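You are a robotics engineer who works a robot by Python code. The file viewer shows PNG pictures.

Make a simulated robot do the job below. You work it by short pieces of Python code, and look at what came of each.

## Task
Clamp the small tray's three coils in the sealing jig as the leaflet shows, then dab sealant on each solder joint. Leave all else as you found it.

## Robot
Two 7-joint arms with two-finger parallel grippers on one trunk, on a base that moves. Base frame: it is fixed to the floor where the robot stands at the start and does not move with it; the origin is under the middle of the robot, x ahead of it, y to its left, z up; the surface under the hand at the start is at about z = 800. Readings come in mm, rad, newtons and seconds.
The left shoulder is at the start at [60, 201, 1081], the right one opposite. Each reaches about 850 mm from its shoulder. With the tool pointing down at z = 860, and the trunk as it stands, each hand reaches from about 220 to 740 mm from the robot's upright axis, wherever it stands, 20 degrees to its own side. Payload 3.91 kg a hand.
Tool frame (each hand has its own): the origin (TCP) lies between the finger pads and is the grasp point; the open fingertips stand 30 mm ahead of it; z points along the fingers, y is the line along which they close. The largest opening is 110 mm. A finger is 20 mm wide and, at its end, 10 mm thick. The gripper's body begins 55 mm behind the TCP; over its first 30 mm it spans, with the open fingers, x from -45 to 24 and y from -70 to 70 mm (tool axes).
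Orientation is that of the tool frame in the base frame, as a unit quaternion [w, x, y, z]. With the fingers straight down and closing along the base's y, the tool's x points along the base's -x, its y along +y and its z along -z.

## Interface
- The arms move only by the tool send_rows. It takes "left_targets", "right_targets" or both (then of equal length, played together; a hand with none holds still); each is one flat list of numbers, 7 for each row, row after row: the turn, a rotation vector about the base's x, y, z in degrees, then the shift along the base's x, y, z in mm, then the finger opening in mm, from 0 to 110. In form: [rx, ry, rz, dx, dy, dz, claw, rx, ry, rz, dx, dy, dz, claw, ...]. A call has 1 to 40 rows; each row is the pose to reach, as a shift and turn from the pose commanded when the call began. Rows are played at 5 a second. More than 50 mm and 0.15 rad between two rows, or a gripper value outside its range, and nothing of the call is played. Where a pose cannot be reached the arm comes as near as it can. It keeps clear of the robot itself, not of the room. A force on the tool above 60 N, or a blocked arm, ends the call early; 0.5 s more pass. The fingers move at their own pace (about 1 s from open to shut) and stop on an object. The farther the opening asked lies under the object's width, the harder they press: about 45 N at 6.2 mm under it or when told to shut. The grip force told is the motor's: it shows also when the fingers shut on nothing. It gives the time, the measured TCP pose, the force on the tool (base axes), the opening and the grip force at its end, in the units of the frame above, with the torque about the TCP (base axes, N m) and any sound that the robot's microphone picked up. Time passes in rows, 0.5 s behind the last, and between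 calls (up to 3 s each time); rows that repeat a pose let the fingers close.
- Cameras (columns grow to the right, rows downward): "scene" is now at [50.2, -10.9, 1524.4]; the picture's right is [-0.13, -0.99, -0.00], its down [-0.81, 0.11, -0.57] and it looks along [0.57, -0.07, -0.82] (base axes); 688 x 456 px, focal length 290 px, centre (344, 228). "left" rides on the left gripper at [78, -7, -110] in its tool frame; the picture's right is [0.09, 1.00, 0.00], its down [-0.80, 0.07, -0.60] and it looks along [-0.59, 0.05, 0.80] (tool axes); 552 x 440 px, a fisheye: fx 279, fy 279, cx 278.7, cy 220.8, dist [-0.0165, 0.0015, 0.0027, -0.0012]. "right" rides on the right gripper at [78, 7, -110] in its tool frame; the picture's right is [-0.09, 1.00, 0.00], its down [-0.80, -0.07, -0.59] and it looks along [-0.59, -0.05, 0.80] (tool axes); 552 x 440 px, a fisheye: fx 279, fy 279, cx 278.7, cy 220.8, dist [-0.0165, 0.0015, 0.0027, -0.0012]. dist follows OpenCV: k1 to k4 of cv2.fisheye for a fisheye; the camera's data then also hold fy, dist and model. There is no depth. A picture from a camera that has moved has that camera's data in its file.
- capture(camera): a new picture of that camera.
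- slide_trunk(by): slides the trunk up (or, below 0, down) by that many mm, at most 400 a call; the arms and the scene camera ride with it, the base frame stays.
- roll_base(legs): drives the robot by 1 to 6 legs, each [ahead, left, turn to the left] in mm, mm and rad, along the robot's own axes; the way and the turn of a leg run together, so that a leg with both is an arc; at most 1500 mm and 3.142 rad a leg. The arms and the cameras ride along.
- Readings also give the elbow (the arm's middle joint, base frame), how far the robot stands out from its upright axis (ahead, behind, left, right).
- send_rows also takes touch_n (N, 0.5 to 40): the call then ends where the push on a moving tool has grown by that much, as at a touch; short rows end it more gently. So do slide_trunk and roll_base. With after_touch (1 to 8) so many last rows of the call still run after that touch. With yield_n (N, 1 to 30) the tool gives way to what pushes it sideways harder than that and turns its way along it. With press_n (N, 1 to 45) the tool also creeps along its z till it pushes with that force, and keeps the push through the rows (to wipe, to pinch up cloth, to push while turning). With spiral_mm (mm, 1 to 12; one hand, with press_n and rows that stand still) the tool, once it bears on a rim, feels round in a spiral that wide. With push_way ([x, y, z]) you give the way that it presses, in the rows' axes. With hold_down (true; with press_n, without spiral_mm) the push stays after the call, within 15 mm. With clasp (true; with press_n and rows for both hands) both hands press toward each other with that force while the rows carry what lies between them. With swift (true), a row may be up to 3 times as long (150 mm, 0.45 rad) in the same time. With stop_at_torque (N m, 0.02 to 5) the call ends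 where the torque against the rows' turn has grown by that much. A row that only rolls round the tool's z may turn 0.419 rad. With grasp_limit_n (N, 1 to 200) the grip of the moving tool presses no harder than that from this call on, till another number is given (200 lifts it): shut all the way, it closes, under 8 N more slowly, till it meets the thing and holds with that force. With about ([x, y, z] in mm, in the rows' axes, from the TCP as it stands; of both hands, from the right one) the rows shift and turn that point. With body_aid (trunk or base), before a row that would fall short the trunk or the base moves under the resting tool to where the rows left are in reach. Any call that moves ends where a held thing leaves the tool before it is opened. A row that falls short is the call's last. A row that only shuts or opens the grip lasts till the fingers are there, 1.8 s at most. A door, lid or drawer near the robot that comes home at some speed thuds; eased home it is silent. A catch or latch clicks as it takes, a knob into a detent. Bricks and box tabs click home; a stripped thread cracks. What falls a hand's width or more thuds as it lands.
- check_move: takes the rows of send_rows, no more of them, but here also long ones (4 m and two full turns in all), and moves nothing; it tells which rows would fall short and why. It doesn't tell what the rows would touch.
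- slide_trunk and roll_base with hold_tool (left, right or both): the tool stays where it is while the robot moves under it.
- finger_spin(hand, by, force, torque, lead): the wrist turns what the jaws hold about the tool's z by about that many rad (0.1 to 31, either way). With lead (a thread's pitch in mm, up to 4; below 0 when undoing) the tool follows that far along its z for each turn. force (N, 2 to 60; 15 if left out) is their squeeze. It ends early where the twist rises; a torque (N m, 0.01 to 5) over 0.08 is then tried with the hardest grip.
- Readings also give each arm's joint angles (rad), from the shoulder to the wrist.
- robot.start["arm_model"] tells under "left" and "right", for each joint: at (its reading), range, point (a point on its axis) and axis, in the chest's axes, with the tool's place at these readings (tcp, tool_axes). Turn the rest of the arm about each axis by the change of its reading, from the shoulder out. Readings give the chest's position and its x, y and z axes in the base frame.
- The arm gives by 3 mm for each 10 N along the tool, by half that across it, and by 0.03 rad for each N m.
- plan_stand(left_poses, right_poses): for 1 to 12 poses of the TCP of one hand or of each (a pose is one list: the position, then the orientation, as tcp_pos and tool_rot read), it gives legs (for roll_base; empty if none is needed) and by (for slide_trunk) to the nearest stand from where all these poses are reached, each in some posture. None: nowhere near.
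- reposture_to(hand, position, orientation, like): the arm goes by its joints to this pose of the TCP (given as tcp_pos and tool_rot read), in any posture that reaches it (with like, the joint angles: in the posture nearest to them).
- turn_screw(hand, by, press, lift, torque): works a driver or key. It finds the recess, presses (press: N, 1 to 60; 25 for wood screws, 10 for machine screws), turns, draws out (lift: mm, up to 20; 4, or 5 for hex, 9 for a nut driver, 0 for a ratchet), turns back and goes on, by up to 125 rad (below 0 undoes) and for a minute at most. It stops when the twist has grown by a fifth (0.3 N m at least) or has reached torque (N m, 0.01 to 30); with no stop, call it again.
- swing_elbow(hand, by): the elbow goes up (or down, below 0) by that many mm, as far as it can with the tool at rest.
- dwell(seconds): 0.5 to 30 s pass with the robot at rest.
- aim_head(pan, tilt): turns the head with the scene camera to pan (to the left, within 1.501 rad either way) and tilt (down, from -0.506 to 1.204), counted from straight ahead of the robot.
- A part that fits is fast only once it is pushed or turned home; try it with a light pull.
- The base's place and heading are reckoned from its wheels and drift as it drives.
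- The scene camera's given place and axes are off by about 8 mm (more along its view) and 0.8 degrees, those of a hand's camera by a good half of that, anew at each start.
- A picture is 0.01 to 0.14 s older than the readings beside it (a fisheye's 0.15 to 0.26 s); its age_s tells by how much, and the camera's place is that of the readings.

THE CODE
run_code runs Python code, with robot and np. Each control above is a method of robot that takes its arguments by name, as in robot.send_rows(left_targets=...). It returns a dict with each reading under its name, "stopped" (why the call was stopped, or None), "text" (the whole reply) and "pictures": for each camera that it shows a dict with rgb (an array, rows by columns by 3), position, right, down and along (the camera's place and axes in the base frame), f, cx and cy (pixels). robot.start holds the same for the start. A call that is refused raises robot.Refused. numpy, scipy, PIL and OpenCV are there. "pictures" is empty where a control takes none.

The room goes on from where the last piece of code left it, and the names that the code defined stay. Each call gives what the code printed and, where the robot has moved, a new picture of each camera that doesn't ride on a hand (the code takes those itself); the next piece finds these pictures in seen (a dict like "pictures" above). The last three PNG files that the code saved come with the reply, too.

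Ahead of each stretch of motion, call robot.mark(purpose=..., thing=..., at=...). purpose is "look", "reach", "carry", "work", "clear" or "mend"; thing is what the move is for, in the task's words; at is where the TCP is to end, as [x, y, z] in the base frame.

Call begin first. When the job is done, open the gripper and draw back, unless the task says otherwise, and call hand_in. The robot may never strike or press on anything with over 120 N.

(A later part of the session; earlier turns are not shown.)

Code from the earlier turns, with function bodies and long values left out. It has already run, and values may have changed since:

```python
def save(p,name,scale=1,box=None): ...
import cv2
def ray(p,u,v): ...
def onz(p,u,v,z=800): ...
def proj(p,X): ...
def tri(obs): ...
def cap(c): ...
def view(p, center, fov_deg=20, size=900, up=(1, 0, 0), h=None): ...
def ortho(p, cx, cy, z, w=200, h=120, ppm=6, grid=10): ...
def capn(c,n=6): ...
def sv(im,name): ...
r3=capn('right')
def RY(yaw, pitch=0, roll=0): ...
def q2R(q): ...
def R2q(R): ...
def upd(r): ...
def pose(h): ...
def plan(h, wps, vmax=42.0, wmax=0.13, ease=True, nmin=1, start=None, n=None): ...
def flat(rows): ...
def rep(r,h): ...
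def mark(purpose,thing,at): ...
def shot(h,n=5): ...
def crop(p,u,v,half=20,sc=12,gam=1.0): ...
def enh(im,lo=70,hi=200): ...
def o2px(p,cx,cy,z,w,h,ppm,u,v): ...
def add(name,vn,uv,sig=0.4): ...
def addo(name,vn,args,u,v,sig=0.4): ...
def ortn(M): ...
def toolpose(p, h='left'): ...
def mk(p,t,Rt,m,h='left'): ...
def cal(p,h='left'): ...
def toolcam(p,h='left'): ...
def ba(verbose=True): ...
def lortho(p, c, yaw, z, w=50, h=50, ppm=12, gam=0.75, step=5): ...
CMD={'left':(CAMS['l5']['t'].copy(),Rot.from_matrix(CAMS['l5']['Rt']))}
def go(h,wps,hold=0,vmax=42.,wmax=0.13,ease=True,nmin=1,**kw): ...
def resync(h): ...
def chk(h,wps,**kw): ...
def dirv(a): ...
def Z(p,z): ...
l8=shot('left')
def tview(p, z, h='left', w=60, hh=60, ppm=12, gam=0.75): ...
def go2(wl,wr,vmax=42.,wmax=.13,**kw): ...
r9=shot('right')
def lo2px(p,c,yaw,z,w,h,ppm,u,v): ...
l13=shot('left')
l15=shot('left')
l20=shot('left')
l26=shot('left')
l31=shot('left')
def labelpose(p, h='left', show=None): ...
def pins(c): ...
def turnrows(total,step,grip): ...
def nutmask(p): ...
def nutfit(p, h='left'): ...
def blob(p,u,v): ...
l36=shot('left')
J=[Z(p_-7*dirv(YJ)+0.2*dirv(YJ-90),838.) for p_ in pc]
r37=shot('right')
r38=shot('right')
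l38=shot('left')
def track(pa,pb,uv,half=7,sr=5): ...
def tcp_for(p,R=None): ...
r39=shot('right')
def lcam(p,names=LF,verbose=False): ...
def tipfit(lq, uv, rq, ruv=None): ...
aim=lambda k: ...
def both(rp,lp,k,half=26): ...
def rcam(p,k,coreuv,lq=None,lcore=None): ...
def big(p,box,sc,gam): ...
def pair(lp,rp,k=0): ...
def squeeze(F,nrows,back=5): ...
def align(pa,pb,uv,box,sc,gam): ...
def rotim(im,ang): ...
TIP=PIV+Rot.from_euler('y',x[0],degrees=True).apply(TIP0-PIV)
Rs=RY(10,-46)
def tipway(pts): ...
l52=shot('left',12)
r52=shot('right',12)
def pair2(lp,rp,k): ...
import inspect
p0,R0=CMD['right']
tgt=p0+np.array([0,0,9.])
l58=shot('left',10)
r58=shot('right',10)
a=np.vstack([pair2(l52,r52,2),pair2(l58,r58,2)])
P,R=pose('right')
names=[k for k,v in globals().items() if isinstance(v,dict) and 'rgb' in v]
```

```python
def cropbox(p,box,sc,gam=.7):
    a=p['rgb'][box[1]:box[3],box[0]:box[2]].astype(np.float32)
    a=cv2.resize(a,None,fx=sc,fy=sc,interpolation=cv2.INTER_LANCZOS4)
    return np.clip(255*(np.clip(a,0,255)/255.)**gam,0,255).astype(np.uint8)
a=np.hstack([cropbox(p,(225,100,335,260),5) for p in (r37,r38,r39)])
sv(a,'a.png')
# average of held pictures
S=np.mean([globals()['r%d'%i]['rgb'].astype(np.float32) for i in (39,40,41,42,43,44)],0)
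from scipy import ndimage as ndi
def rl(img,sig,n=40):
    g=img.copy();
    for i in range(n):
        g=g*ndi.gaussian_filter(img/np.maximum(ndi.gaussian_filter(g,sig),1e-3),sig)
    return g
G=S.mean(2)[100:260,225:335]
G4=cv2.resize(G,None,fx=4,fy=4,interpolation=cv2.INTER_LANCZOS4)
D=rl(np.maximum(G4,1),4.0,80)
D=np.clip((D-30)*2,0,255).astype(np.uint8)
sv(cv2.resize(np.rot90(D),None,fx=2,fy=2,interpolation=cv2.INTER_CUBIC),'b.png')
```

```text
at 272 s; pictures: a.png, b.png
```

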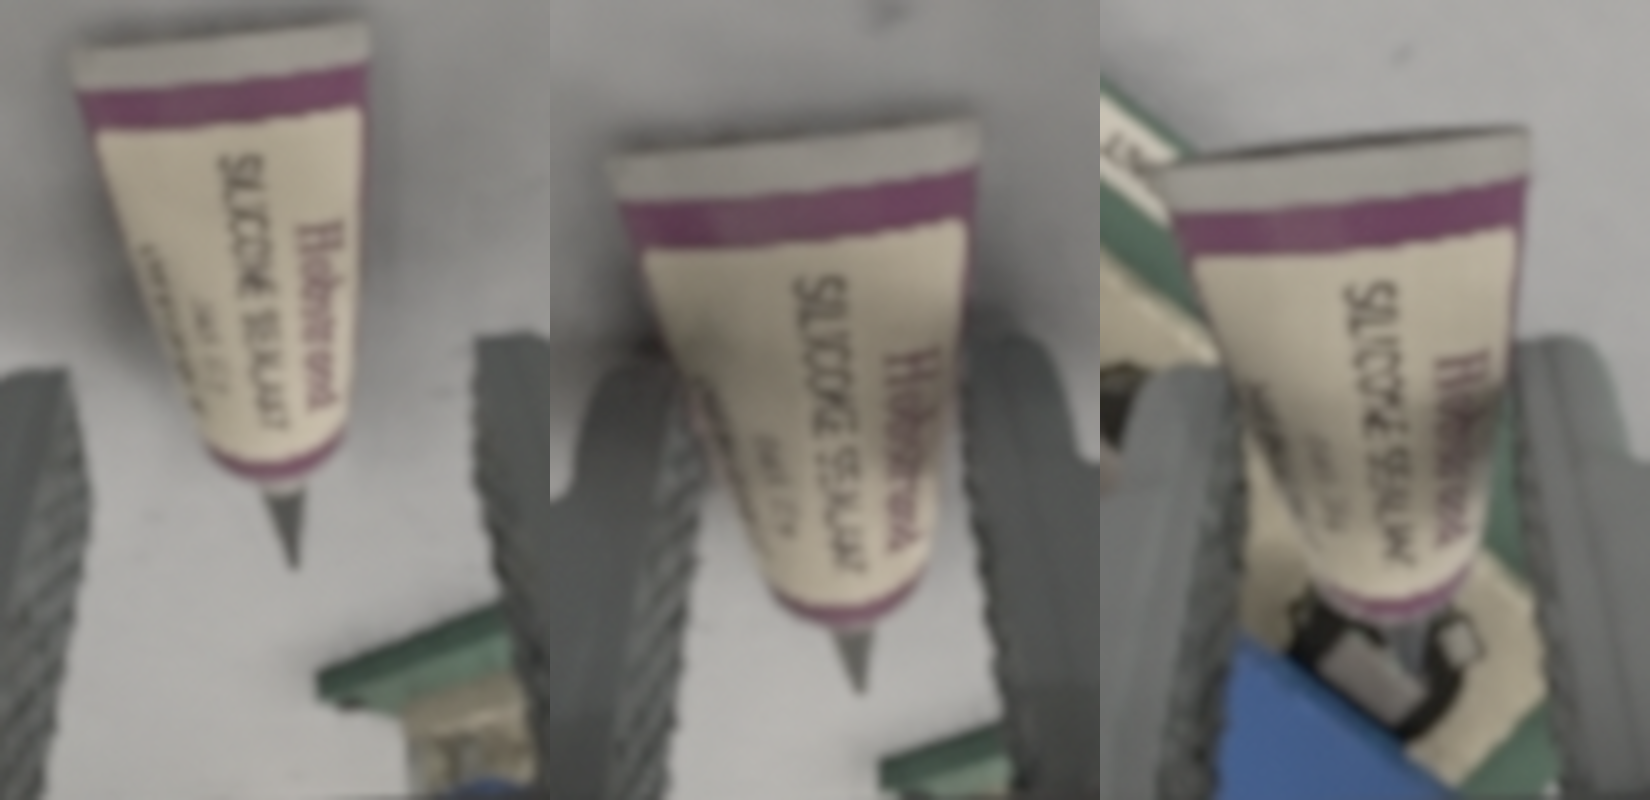

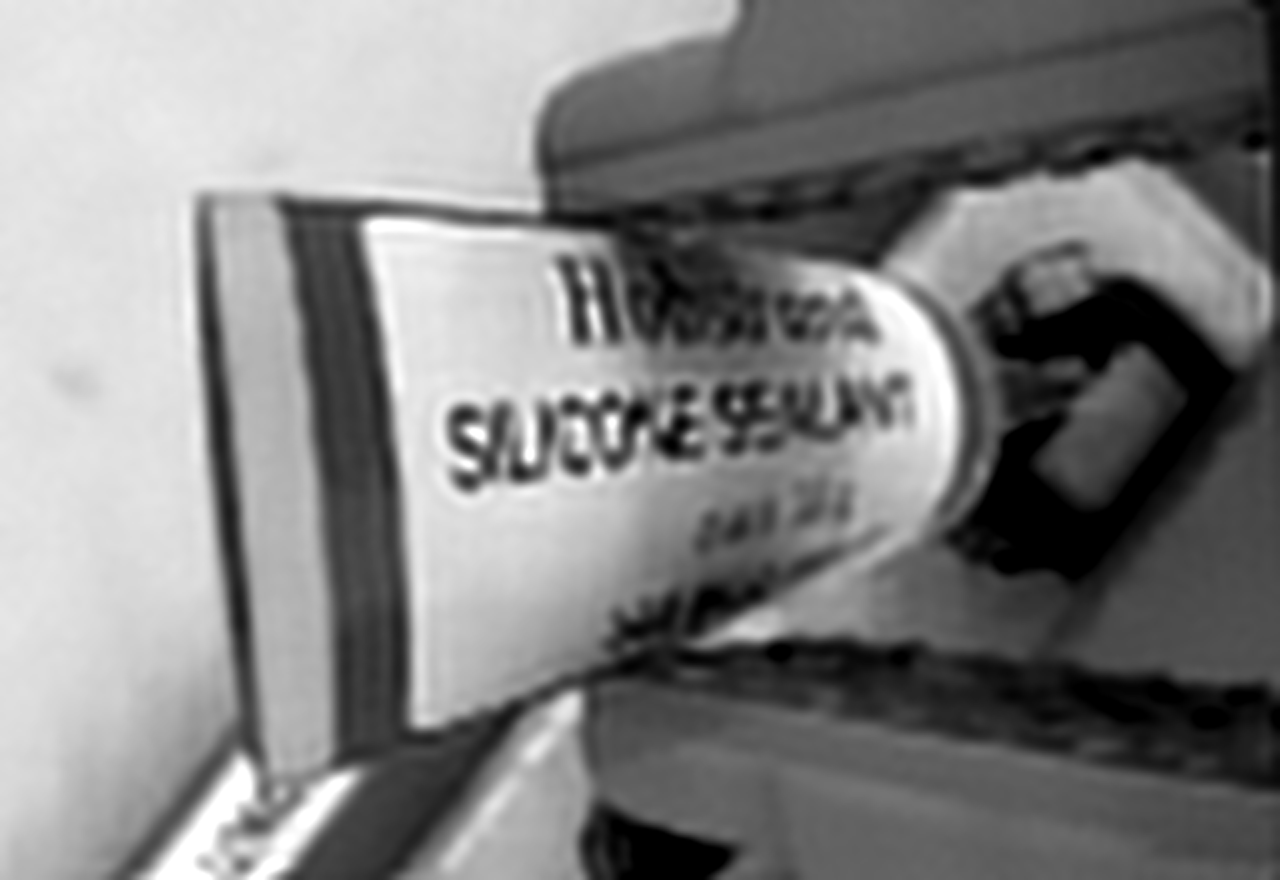

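```python
def strip(p,a,b,half,L=1200,H=240,dec=None):
    G=p['rgb'].astype(np.float32).mean(2)
    if dec:
        x0,y0=200,90
        g=cv2.resize(G[y0:y0+180,x0:x0+160],None,fx=4,fy=4,interpolation=cv2.INTER_LANCZOS4)
        g=rl(np.maximum(g,1),dec[0],dec[1])
    a=np.array(a,float);b=np.array(b,float);d=(b-a);n=np.array([-d[1],d[0]])/np.linalg.norm(d)
    s,t=np.meshgrid(np.linspace(-.12,1.12,L),np.linspace(-half,half,H))
    M=a+s[...,None]*d+t[...,None]*n
    if dec:
        im=cv2.remap(g,((M[...,0]-x0+.5)*4-.5).astype(np.float32),((M[...,1]-y0+.5)*4-.5).astype(np.float32),cv2.INTER_CUBIC)
    else: im=cv2.remap(G,M[...,0].astype(np.float32),M[...,1].astype(np.float32),cv2.INTER_LANCZOS4)
    lo,hi=np.percentile(im,[1,99]);return np.clip((im-lo)/(hi-lo)*255,0,255).astype(np.uint8)
A=(225+147/5-.5,100+248/5-.5);B=(225+200/5-.5,100+420/5-.5)
o=[strip(r37,A,B,5,L=900,H=220,dec=d) for d in (None,(3.5,40),(4,150),(4.5,300))]
sv(np.vstack(o),'a.png')
sv(np.hstack([cropbox(r9,(0,0,552,440),2)]),'b.png')
sv(np.hstack([cropbox(r3,(0,0,552,440),2)]),'c.png')
```

```text
at 272 s; pictures: a.png, b.png, c.png
```

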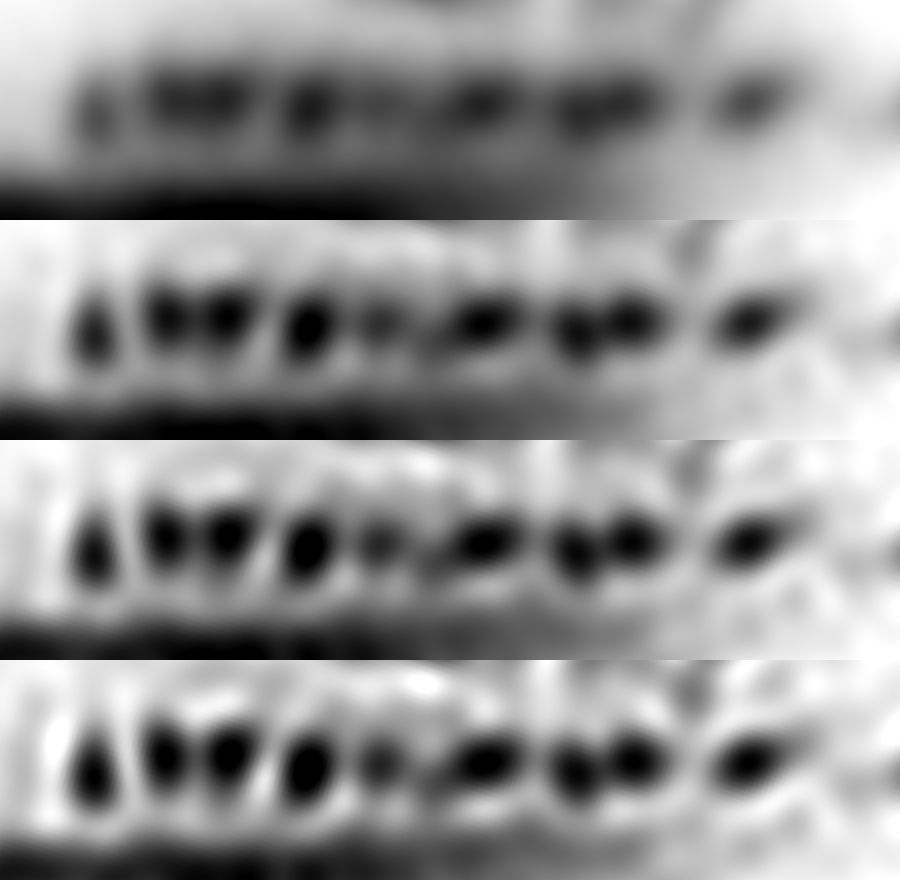

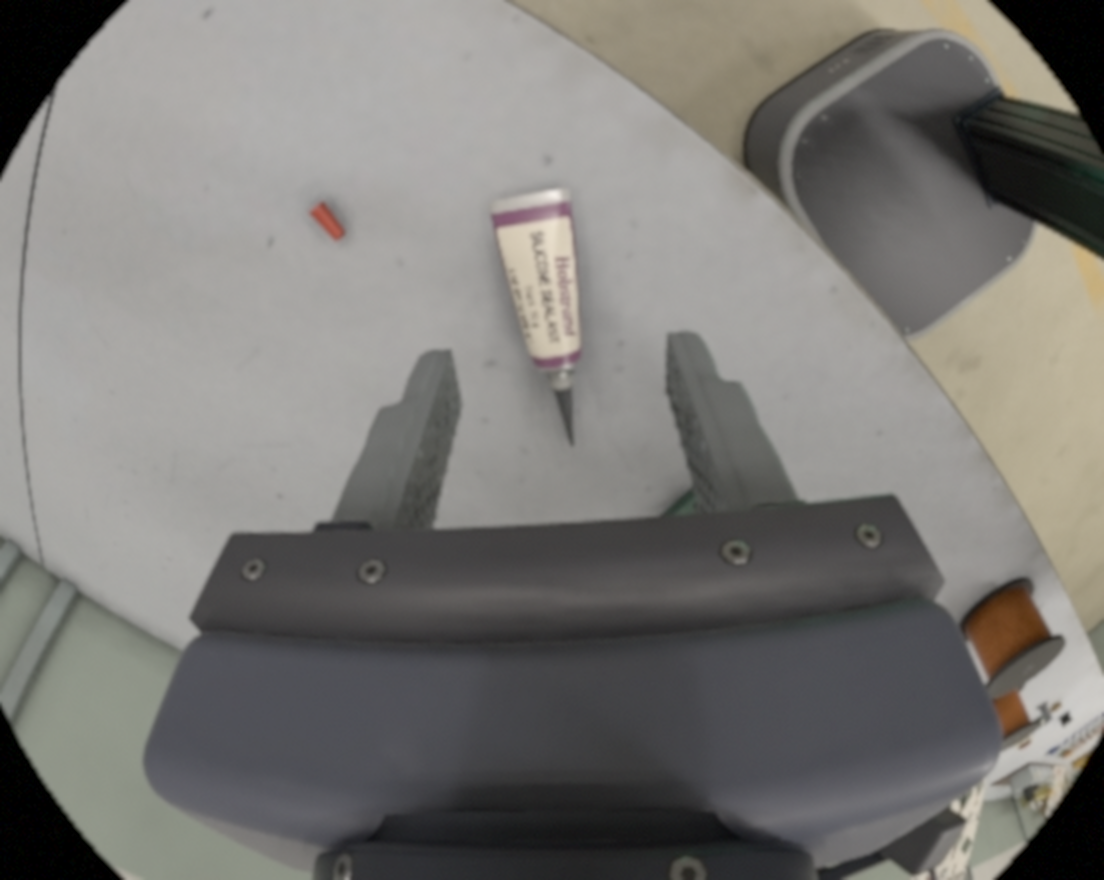

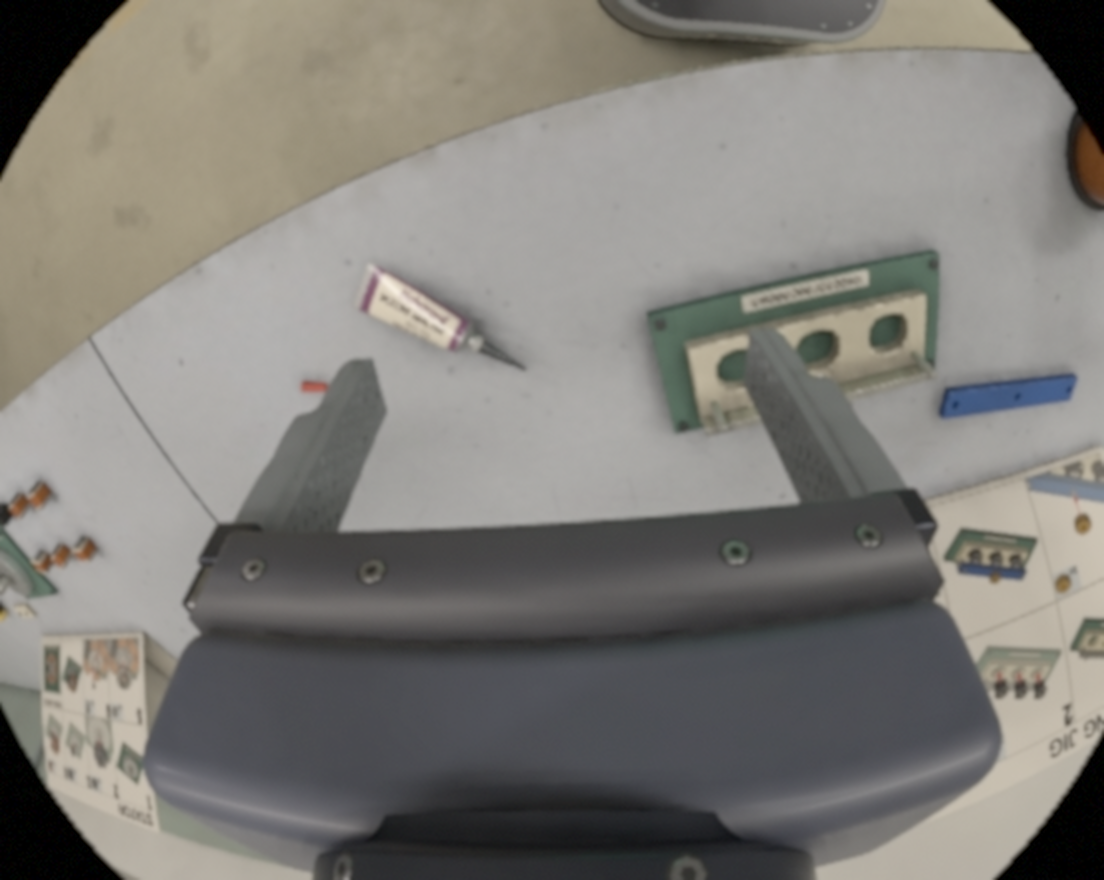

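```python
def tile(ps,sc=0.5,nc=6):
    ims=[]
    for n in ps:
        p=globals()[n];im=cv2.resize(p['rgb'].astype(np.uint8),None,fx=sc,fy=sc,interpolation=cv2.INTER_AREA).copy()
        cv2.putText(im,n,(5,20),0,.7,(255,255,0),2);ims.append(im)
    while len(ims)%nc: ims.append(np.zeros_like(ims[0]))
    return np.vstack([np.hstack(ims[i:i+nc]) for i in range(0,len(ims),nc)])
sv(tile(['l%d'%i for i in range(3,38)]),'a.png')
```

```text
at 272 s; pictures: a.png
```

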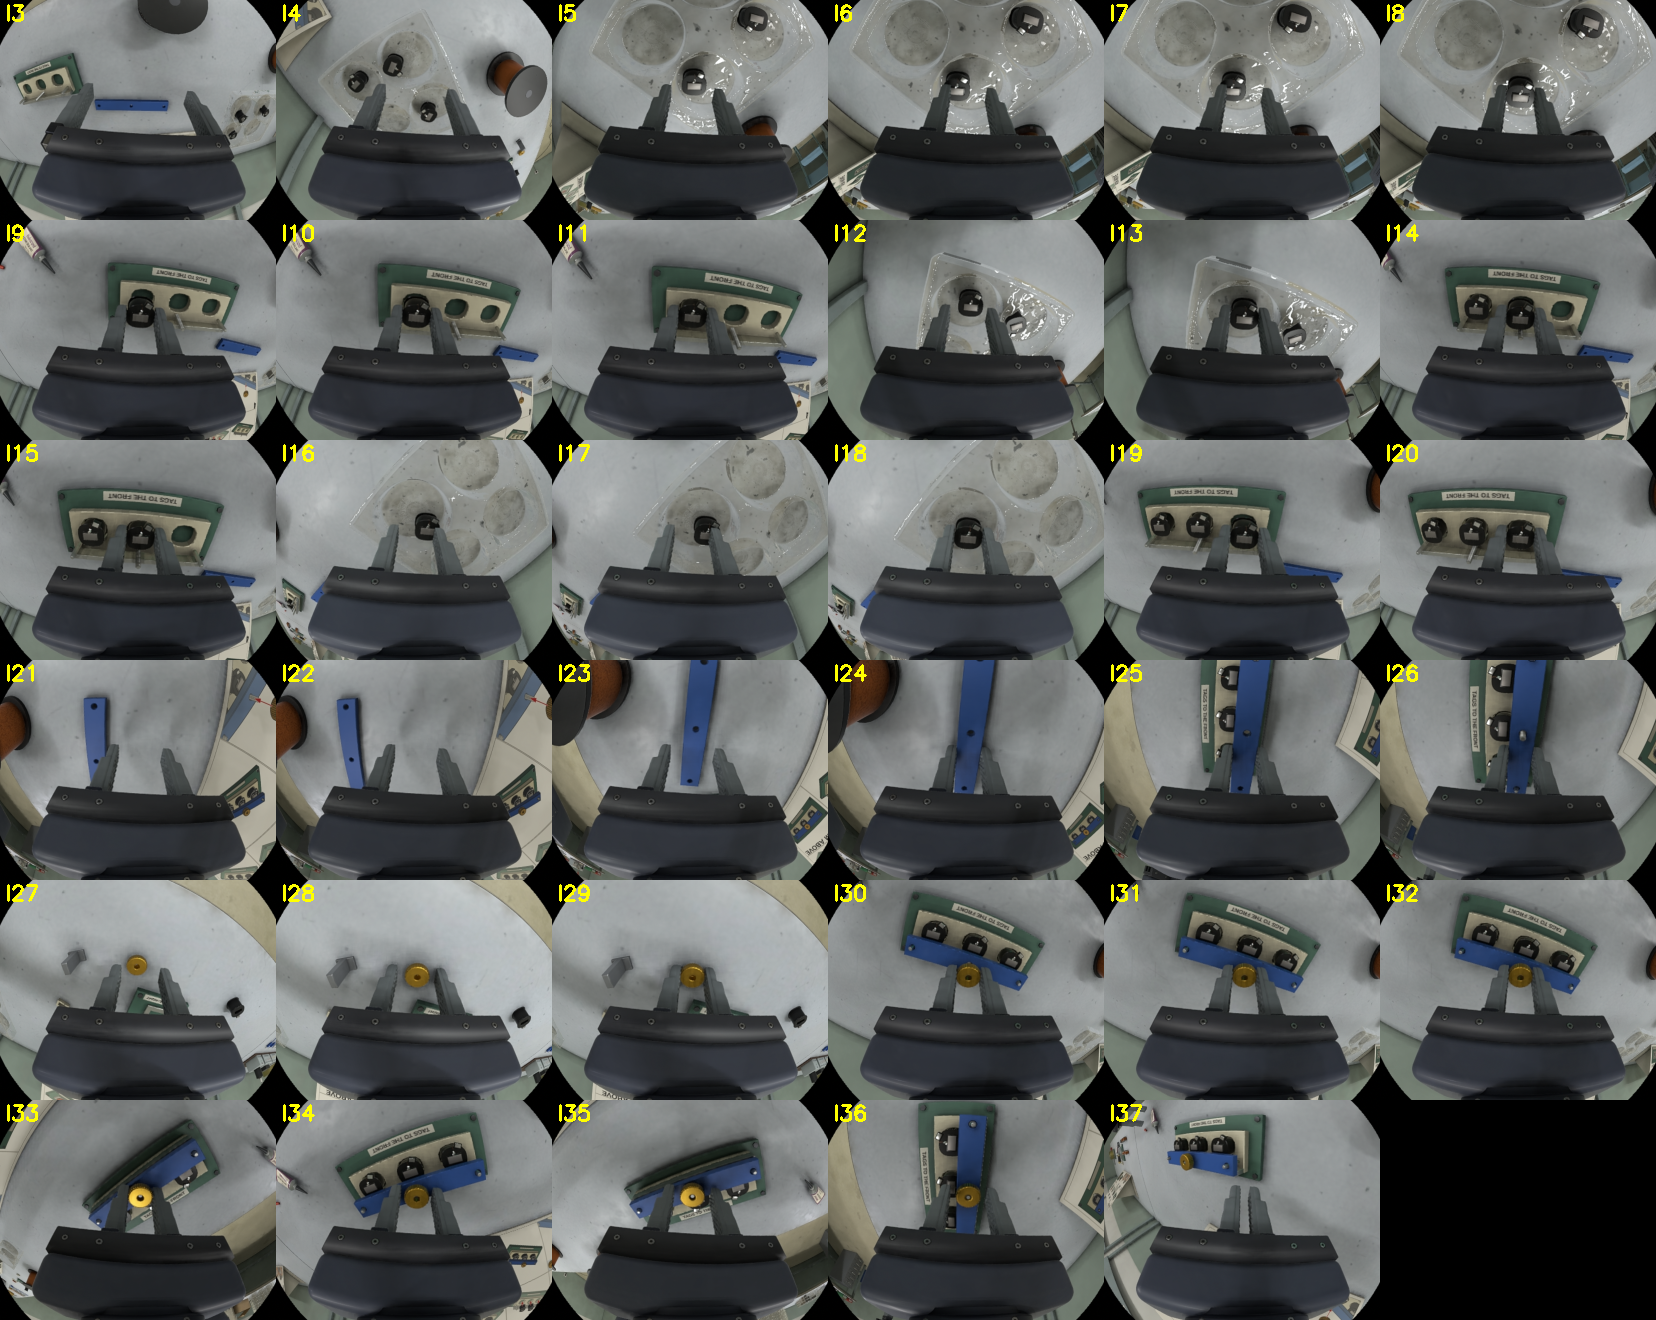

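```python
L_=[(l8,(398,45)),(l13,(280,186)),(l15,(186,182)),(l20,(186,186)),(l26,(244,136)),(l36,(240,84)),(l31,(212,106)),(l58,(234,88))]
ims=[cropbox(p,(u-35,max(v-40,0),u+35,max(v-40,0)+70),6,.55) for p,(u,v) in L_]
sv(np.vstack([np.hstack(ims[:4]),np.hstack(ims[4:])]),'a.png')
```

```text
at 272 s; pictures: a.png
```

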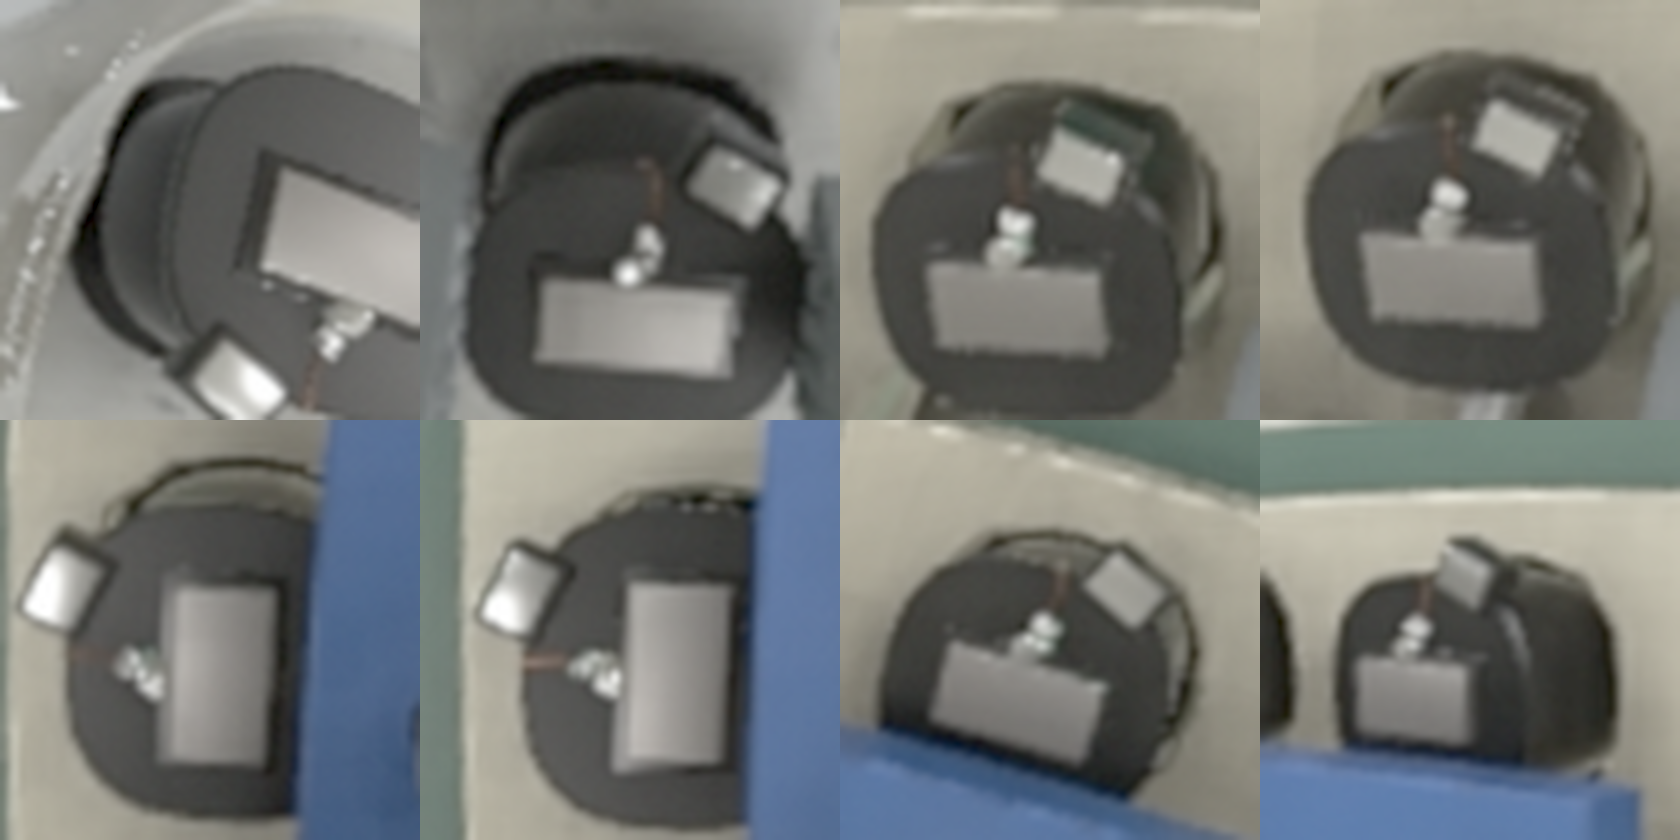

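```python
mark('work','sealant on the far solder joint: squeeze the tube',CMD['right'][0])
r=upd(robot.send_rows(right_targets=flat([[0,0,0,0,0,0,0]]*5),grasp_limit_n=200));rep(r,'right');print(r['text'][:1200])
l59=shot('left',4); r59=shot('right',4)
r=upd(robot.send_rows(right_targets=flat([[0,0,0,0,0,0,5]]*1),grasp_limit_n=10));rep(r,'right')
l60=shot('left',8); r60=shot('right',8)
sv(np.vstack([pair2(l59,r59,2),pair2(l60,r60,2)]),'a.png')
sv(np.vstack([big(p,(10,40,270,130),5,.7) for p in (l58,l59,l60)]),'b.png')
```

```text
right t 273.8 pos [ 549.9 -797.6  933.6] yaw 9.8 zaxis [-0.712, -0.122, -0.692] F [0.0, -0.3, 0.5] M [0.03, -0.02, -0.02] w 29.3 gf 42.0 stopped None
   ["right joints allow a turn about the tool's z of: [3.84, -3.142]"]
clock: 273.8
left_tcp_pos: [599.1, -602.9, 878.9]
left_tool_rot: [0.001, 0.0, 0.954, -0.298]
left_force: [0.5, -0.8, 0.1]
left_mean force: [0.19, 0.01, 0.14]
left_moment: [0.01, 0.01, -0.02]
left_gripper_width: 9.7
left_grasp_force: 0.0
left_joint angles: [-0.094, 0.944, 0.133, 1.639, 0.288, 0.454, 0.037]
left_elbow: [455.8, -323.0, 1273.3]
right_tcp_pos: [549.9, -797.6, 933.6]
right_tool_rot: [-0.391, -0.079, 0.916, -0.033]
right_force: [0.0, -0.3, 0.5]
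right_mean force: [0.26, 0.03, 0.06]
right_moment: [0.03, -0.02, -0.02]
right_gripper_width: 29.3
right_grasp_force: 42.0
right_joint angles: [-0.115, 1.117, -0.134, 1.009, -0.353, 1.854, -0.108]
right_elbow: [421.4, -787.1, 1228.3]
right joints allow a turn about the tool's z of: [3.84, -3.142]
trunk travel left (down, up): [-525.0, 65.0]
robot x, y, heading: [94.5, -520.8, -0.133]
stands out: [691.0, 287.0, 312.0, 287.0]
chest position: [96.7, -519.8, 1080.4]
chest axes: [[0.9905, -0.1374, -0.0028], [0.1374, 0.9905, 0.0001], [0.0027, -0.0005, 1.0]]
head pan, tilt: [0.0, 0.852]
right t 274.8 pos [ 549.8 -797.8  935. ] yaw 9.8 zaxis [-0.709, -0.122, -0.695] F [-0.1, 0.1, 0.4] M [0.0, -0.01, -0.01] w 29.7 gf 11.5 stopped None
   ["right joints allow a turn about the tool's z of: [3.84, -3.142]"]
at 275 s; pictures: scene, a.png, b.png
```

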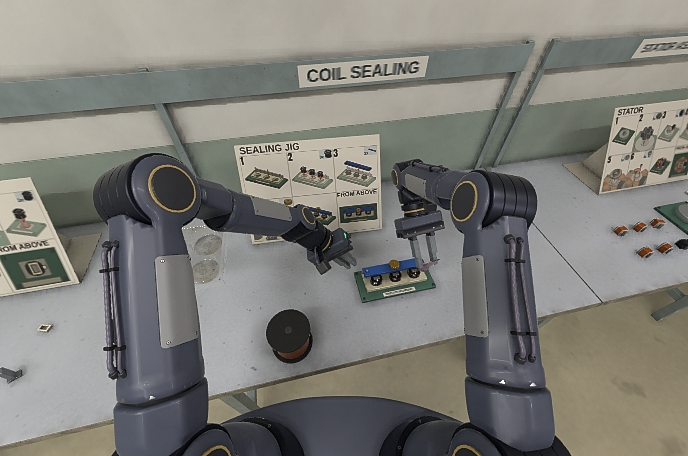

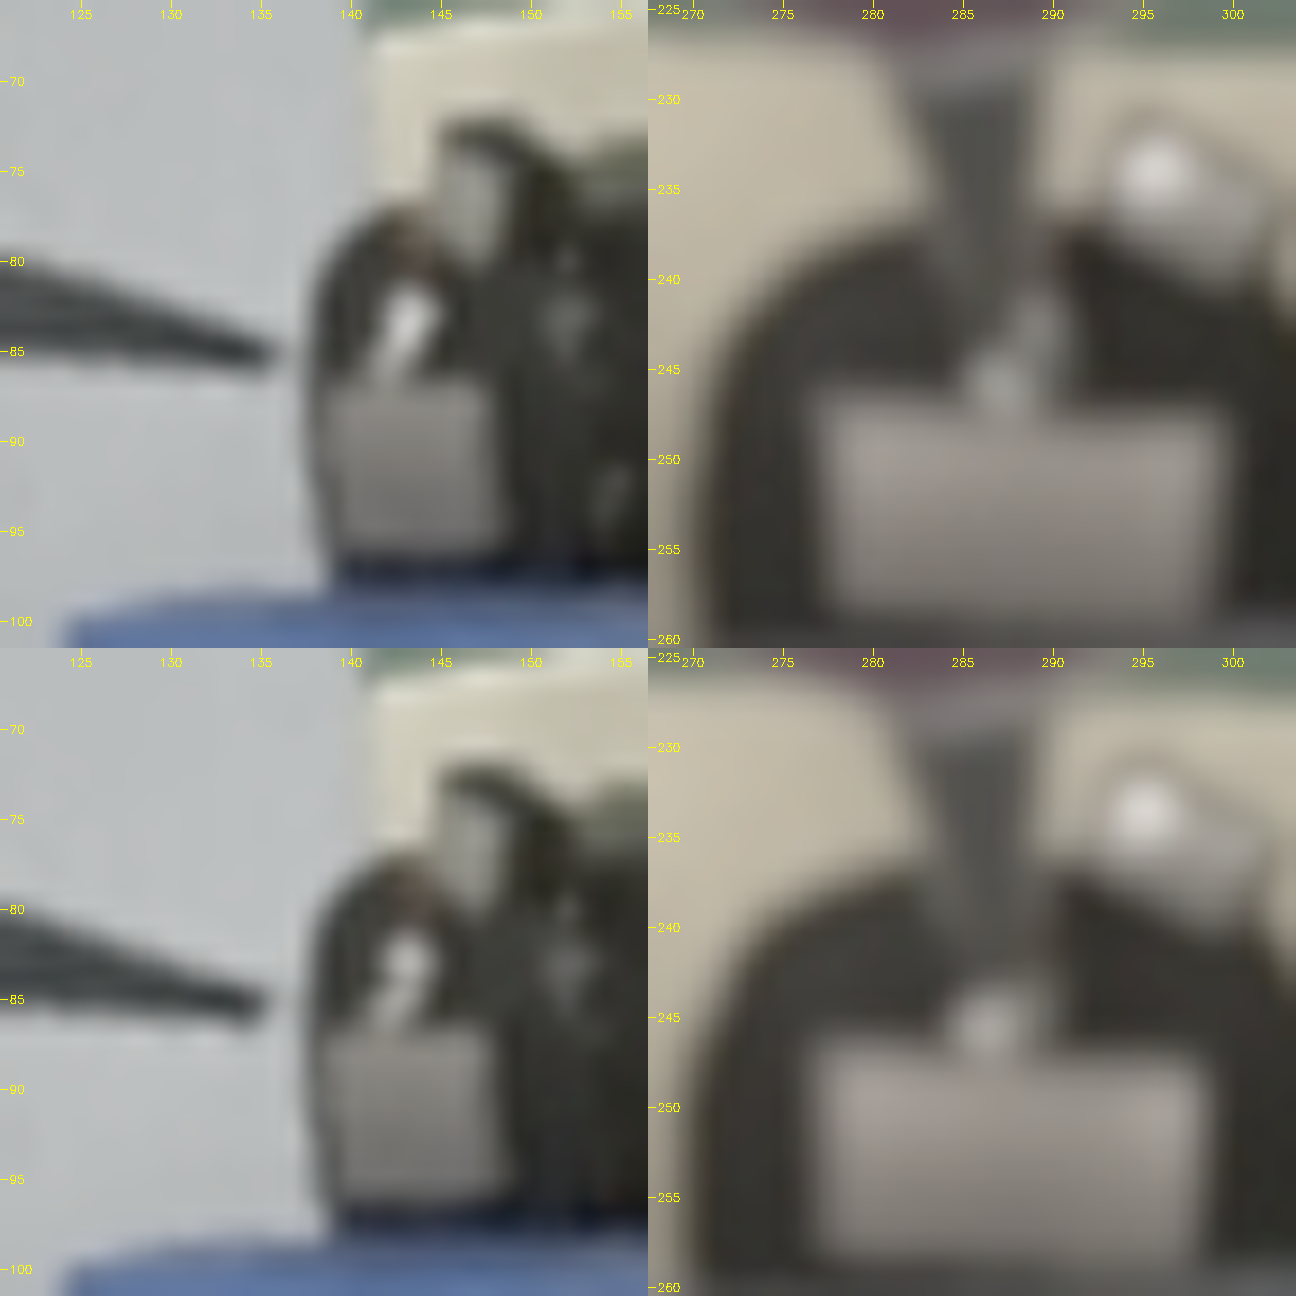

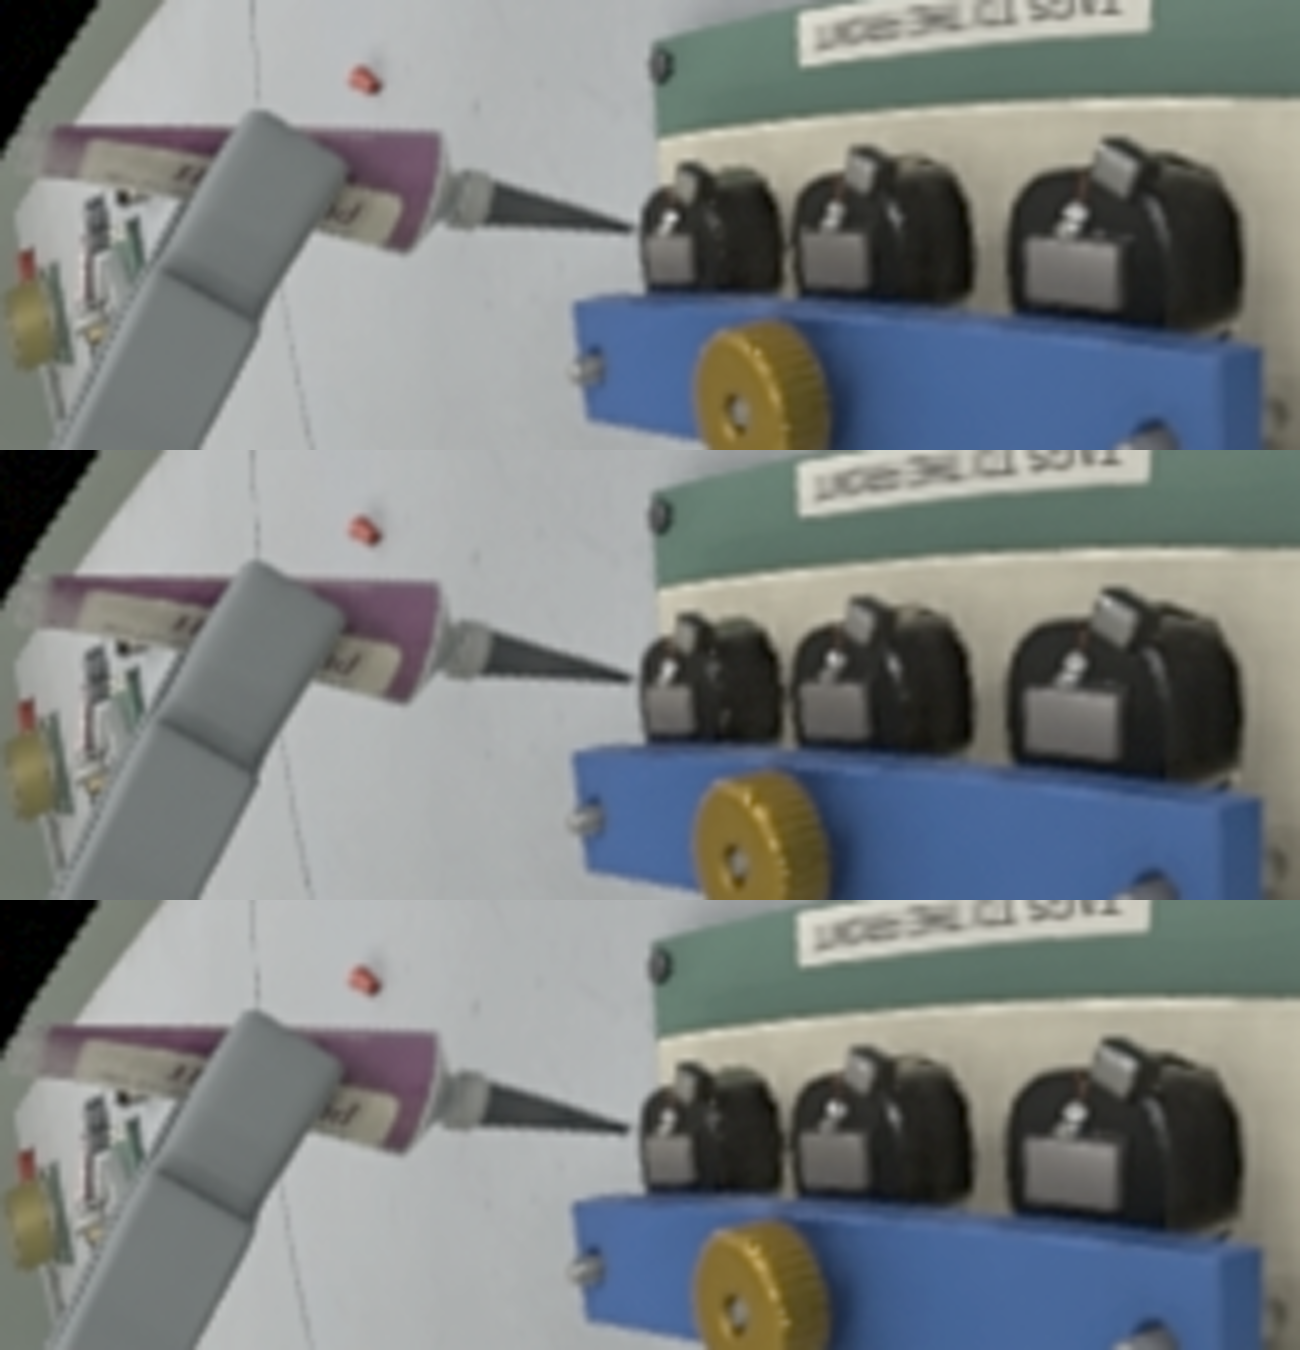

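```python
def prof(p,u0=116,u1=139,v0=72,v1=92):
    G=p['rgb'].astype(float).mean(2)
    G=(G/255)**1
    bg=np.median(G[v1-3:v1,u0:u1-4])
    dk=np.min(G[v0:v1,u0:u0+6])
    return ((bg-G[v0+3:v1-2,u0:u1])/(bg-dk)).sum(0)
np.set_printoptions(linewidth=200,precision=2,suppress=True)
print(np.arange(116,139))
for n in ('l52','l58','l59','l60'):
    print(n,prof(globals()[n]))
l61=shot('left',16); r61=shot('right',16)
print('l61',prof(l61))
sv(np.hstack([cropbox(p,(122,72,150,96),16,1.) for p in (l52,l58,l61)]),'a.png')
sv(np.hstack([cropbox(p,(274,226,302,254),16,.7) for p in (r52,r58,r61)]),'b.png')
```

```text
[116 117 118 119 120 121 122 123 124 125 126 127 128 129 130 131 132 133 134 135 136 137 138]
l52 [ 6.56  6.24  6.18  5.84  5.51  5.18  4.99  4.93  4.51  3.92  3.99  3.72  3.28  3.03  2.92  2.62  2.19  1.87  0.98 -0.16 -0.4   1.75  7.32]
l58 [6.84 6.71 6.36 6.07 5.9  5.63 5.52 5.32 5.02 4.82 4.48 4.14 4.   3.67 3.39 3.11 2.81 2.58 2.32 2.03 1.14 1.52 6.59]
l59 [6.74 6.48 6.1  5.89 5.66 5.43 5.25 5.13 4.78 4.64 4.44 4.08 3.86 3.57 3.32 3.13 2.77 2.57 2.31 1.88 0.81 1.64 6.9 ]
l60 [6.64 6.52 6.16 5.98 5.75 5.58 5.4  5.17 4.92 4.51 4.23 3.94 3.58 3.41 3.1  2.75 2.46 2.39 2.34 1.55 0.41 1.68 6.96]
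l61 [6.65 6.53 6.19 5.99 5.78 5.58 5.41 5.17 4.94 4.51 4.23 3.98 3.62 3.41 3.12 2.78 2.48 2.38 2.3  1.56 0.42 1.68 6.95]
at 275 s; pictures: a.png, b.png
```

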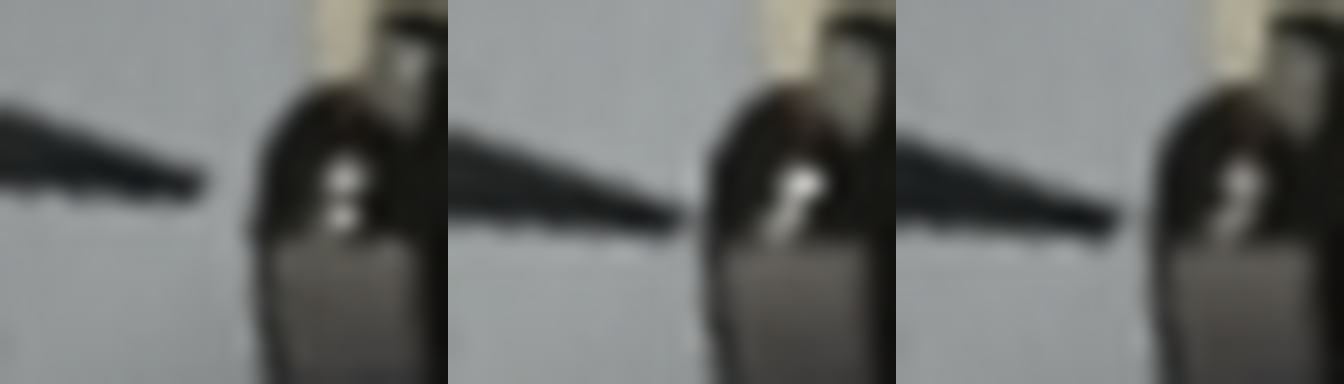

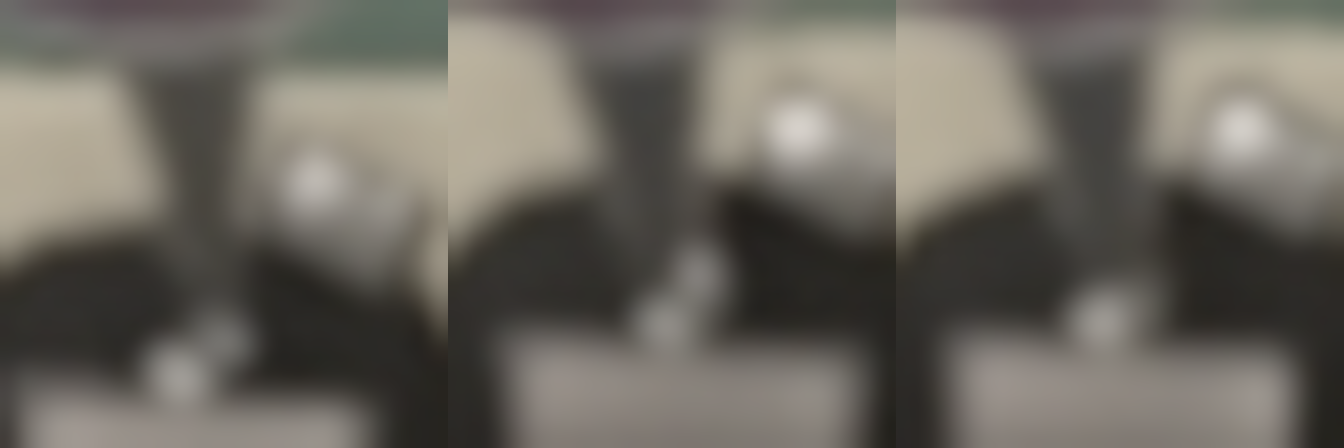

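```python
mark('work','sealant on the far solder joint: squeeze the tube',CMD['right'][0])
r=upd(robot.send_rows(right_targets=flat([[0,0,0,0,0,0,0]]*10),grasp_limit_n=200));rep(r,'right')
l62=shot('left',4); r62=shot('right',4)
r=upd(robot.dwell(seconds=2.0));rep(r,'right')
l63=shot('left',4); r63=shot('right',4)
r=upd(robot.send_rows(right_targets=flat([[0,0,0,0,0,0,5]]*1),grasp_limit_n=10));rep(r,'right')
l64=shot('left',10); r64=shot('right',10)
for n in ('l61','l62','l63','l64'): print(n,prof(globals()[n]))
sv(np.vstack([np.hstack([cropbox(p,(122,72,150,96),14,1.) for p in (l61,l62,l63,l64)]),np.hstack([cropbox(p,(274,226,302,254),14,.7) for p in (r61,r62,r63,r64)])]),'a.png')
```

```text
right t 277.6 pos [ 549.9 -797.9  935.2] yaw 9.6 zaxis [-0.709, -0.118, -0.695] F [0.6, -0.1, -1.2] M [0.04, -0.02, 0.01] w 28.9 gf 42.4 stopped None
   ["right joints allow a turn about the tool's z of: [3.84, -3.142]"]
right t 279.6 pos [ 549.9 -797.9  935.1] yaw 9.6 zaxis [-0.709, -0.118, -0.695] F [0.3, -1.2, -0.5] M [0.02, -0.02, 0.03] w 28.9 gf 41.7 stopped None
right t 280.2 pos [ 550.4 -797.9  933.8] yaw 9.8 zaxis [-0.709, -0.12, -0.695] F [-0.4, -0.4, -0.7] M [0.01, 0.01, 0.03] w 30.0 gf 11.5 stopped None
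   ["right joints allow a turn about the tool's z of: [3.84, -3.142]"]
l61 [6.65 6.53 6.19 5.99 5.78 5.58 5.41 5.17 4.94 4.51 4.23 3.98 3.62 3.41 3.12 2.78 2.48 2.38 2.3  1.56 0.42 1.68 6.95]
l62 [6.56 6.31 6.05 5.9  5.67 5.52 5.38 5.09 5.   4.72 4.31 4.02 3.79 3.48 3.13 2.93 2.66 2.31 2.11 1.29 0.09 1.62 7.02]
l63 [6.56 6.36 6.1  5.9  5.58 5.52 5.41 5.09 4.99 4.71 4.33 4.02 3.84 3.55 3.16 2.82 2.61 2.33 2.12 1.28 0.13 1.67 7.  ]
l64 [6.84 6.61 6.22 5.95 5.74 5.52 5.44 5.25 4.86 4.69 4.52 4.09 3.98 3.8  3.39 3.1  2.93 2.67 2.3  1.96 1.15 2.13 7.28]
at 280 s; pictures: scene, a.png
```

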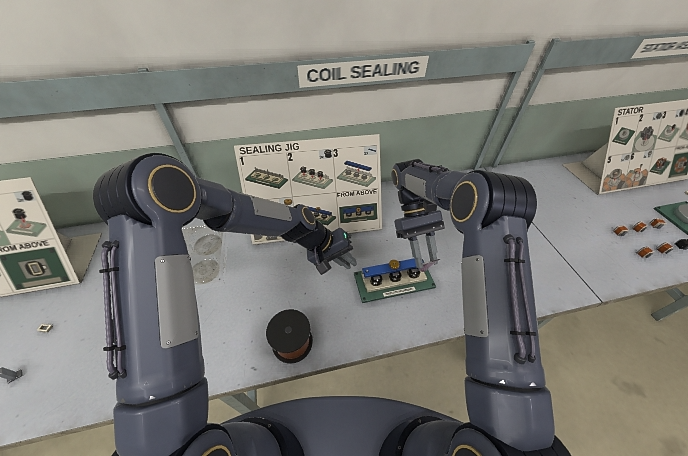

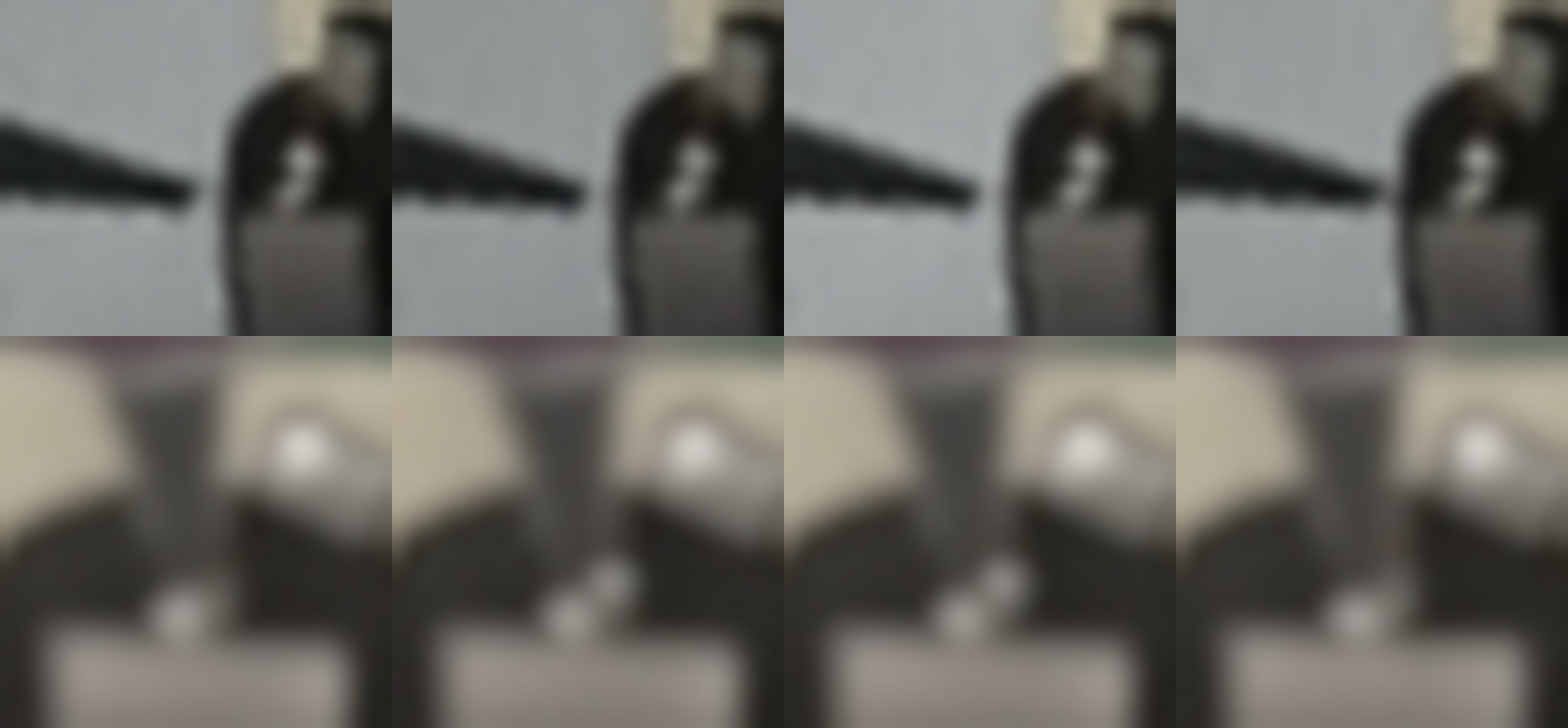

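```python
def reg(a,b,box):
    A=a['rgb'][box[1]:box[3],box[0]:box[2]].astype(np.float32);B=b['rgb'][box[1]:box[3],box[0]:box[2]].astype(np.float32)
    W=np.eye(2,3,dtype=np.float32)
    _,W=cv2.findTransformECC(A.mean(2),B.mean(2),W,cv2.MOTION_AFFINE,(3,200,1e-6))
    B2=cv2.warpAffine(B,W,(A.shape[1],A.shape[0]),flags=cv2.INTER_CUBIC+cv2.WARP_INVERSE_MAP,borderMode=cv2.BORDER_REPLICATE)
    B2*=A.mean((0,1))/B2.mean((0,1))
    return A,B2
A,B=reg(l38,l64,(120,20,330,165))
up=lambda x,s=4:cv2.resize(np.clip(x,0,255).astype(np.uint8),None,fx=s,fy=s,interpolation=cv2.INTER_CUBIC)
g=lambda x:255*(np.clip(x,0,255)/255)**.6
sv(np.vstack([np.hstack([up(g(A)),up(g(B))]),np.hstack([up(128+4*(B-A)),up(128+0*A)])]),'a.png')
c9_=cal(r9,'right') if 'tcp' in r9 else r9
sv(ortho(c9_,500,-985,812,w=220,h=160,ppm=7),'b.png')
```

```text
at 280 s; pictures: a.png, b.png
```

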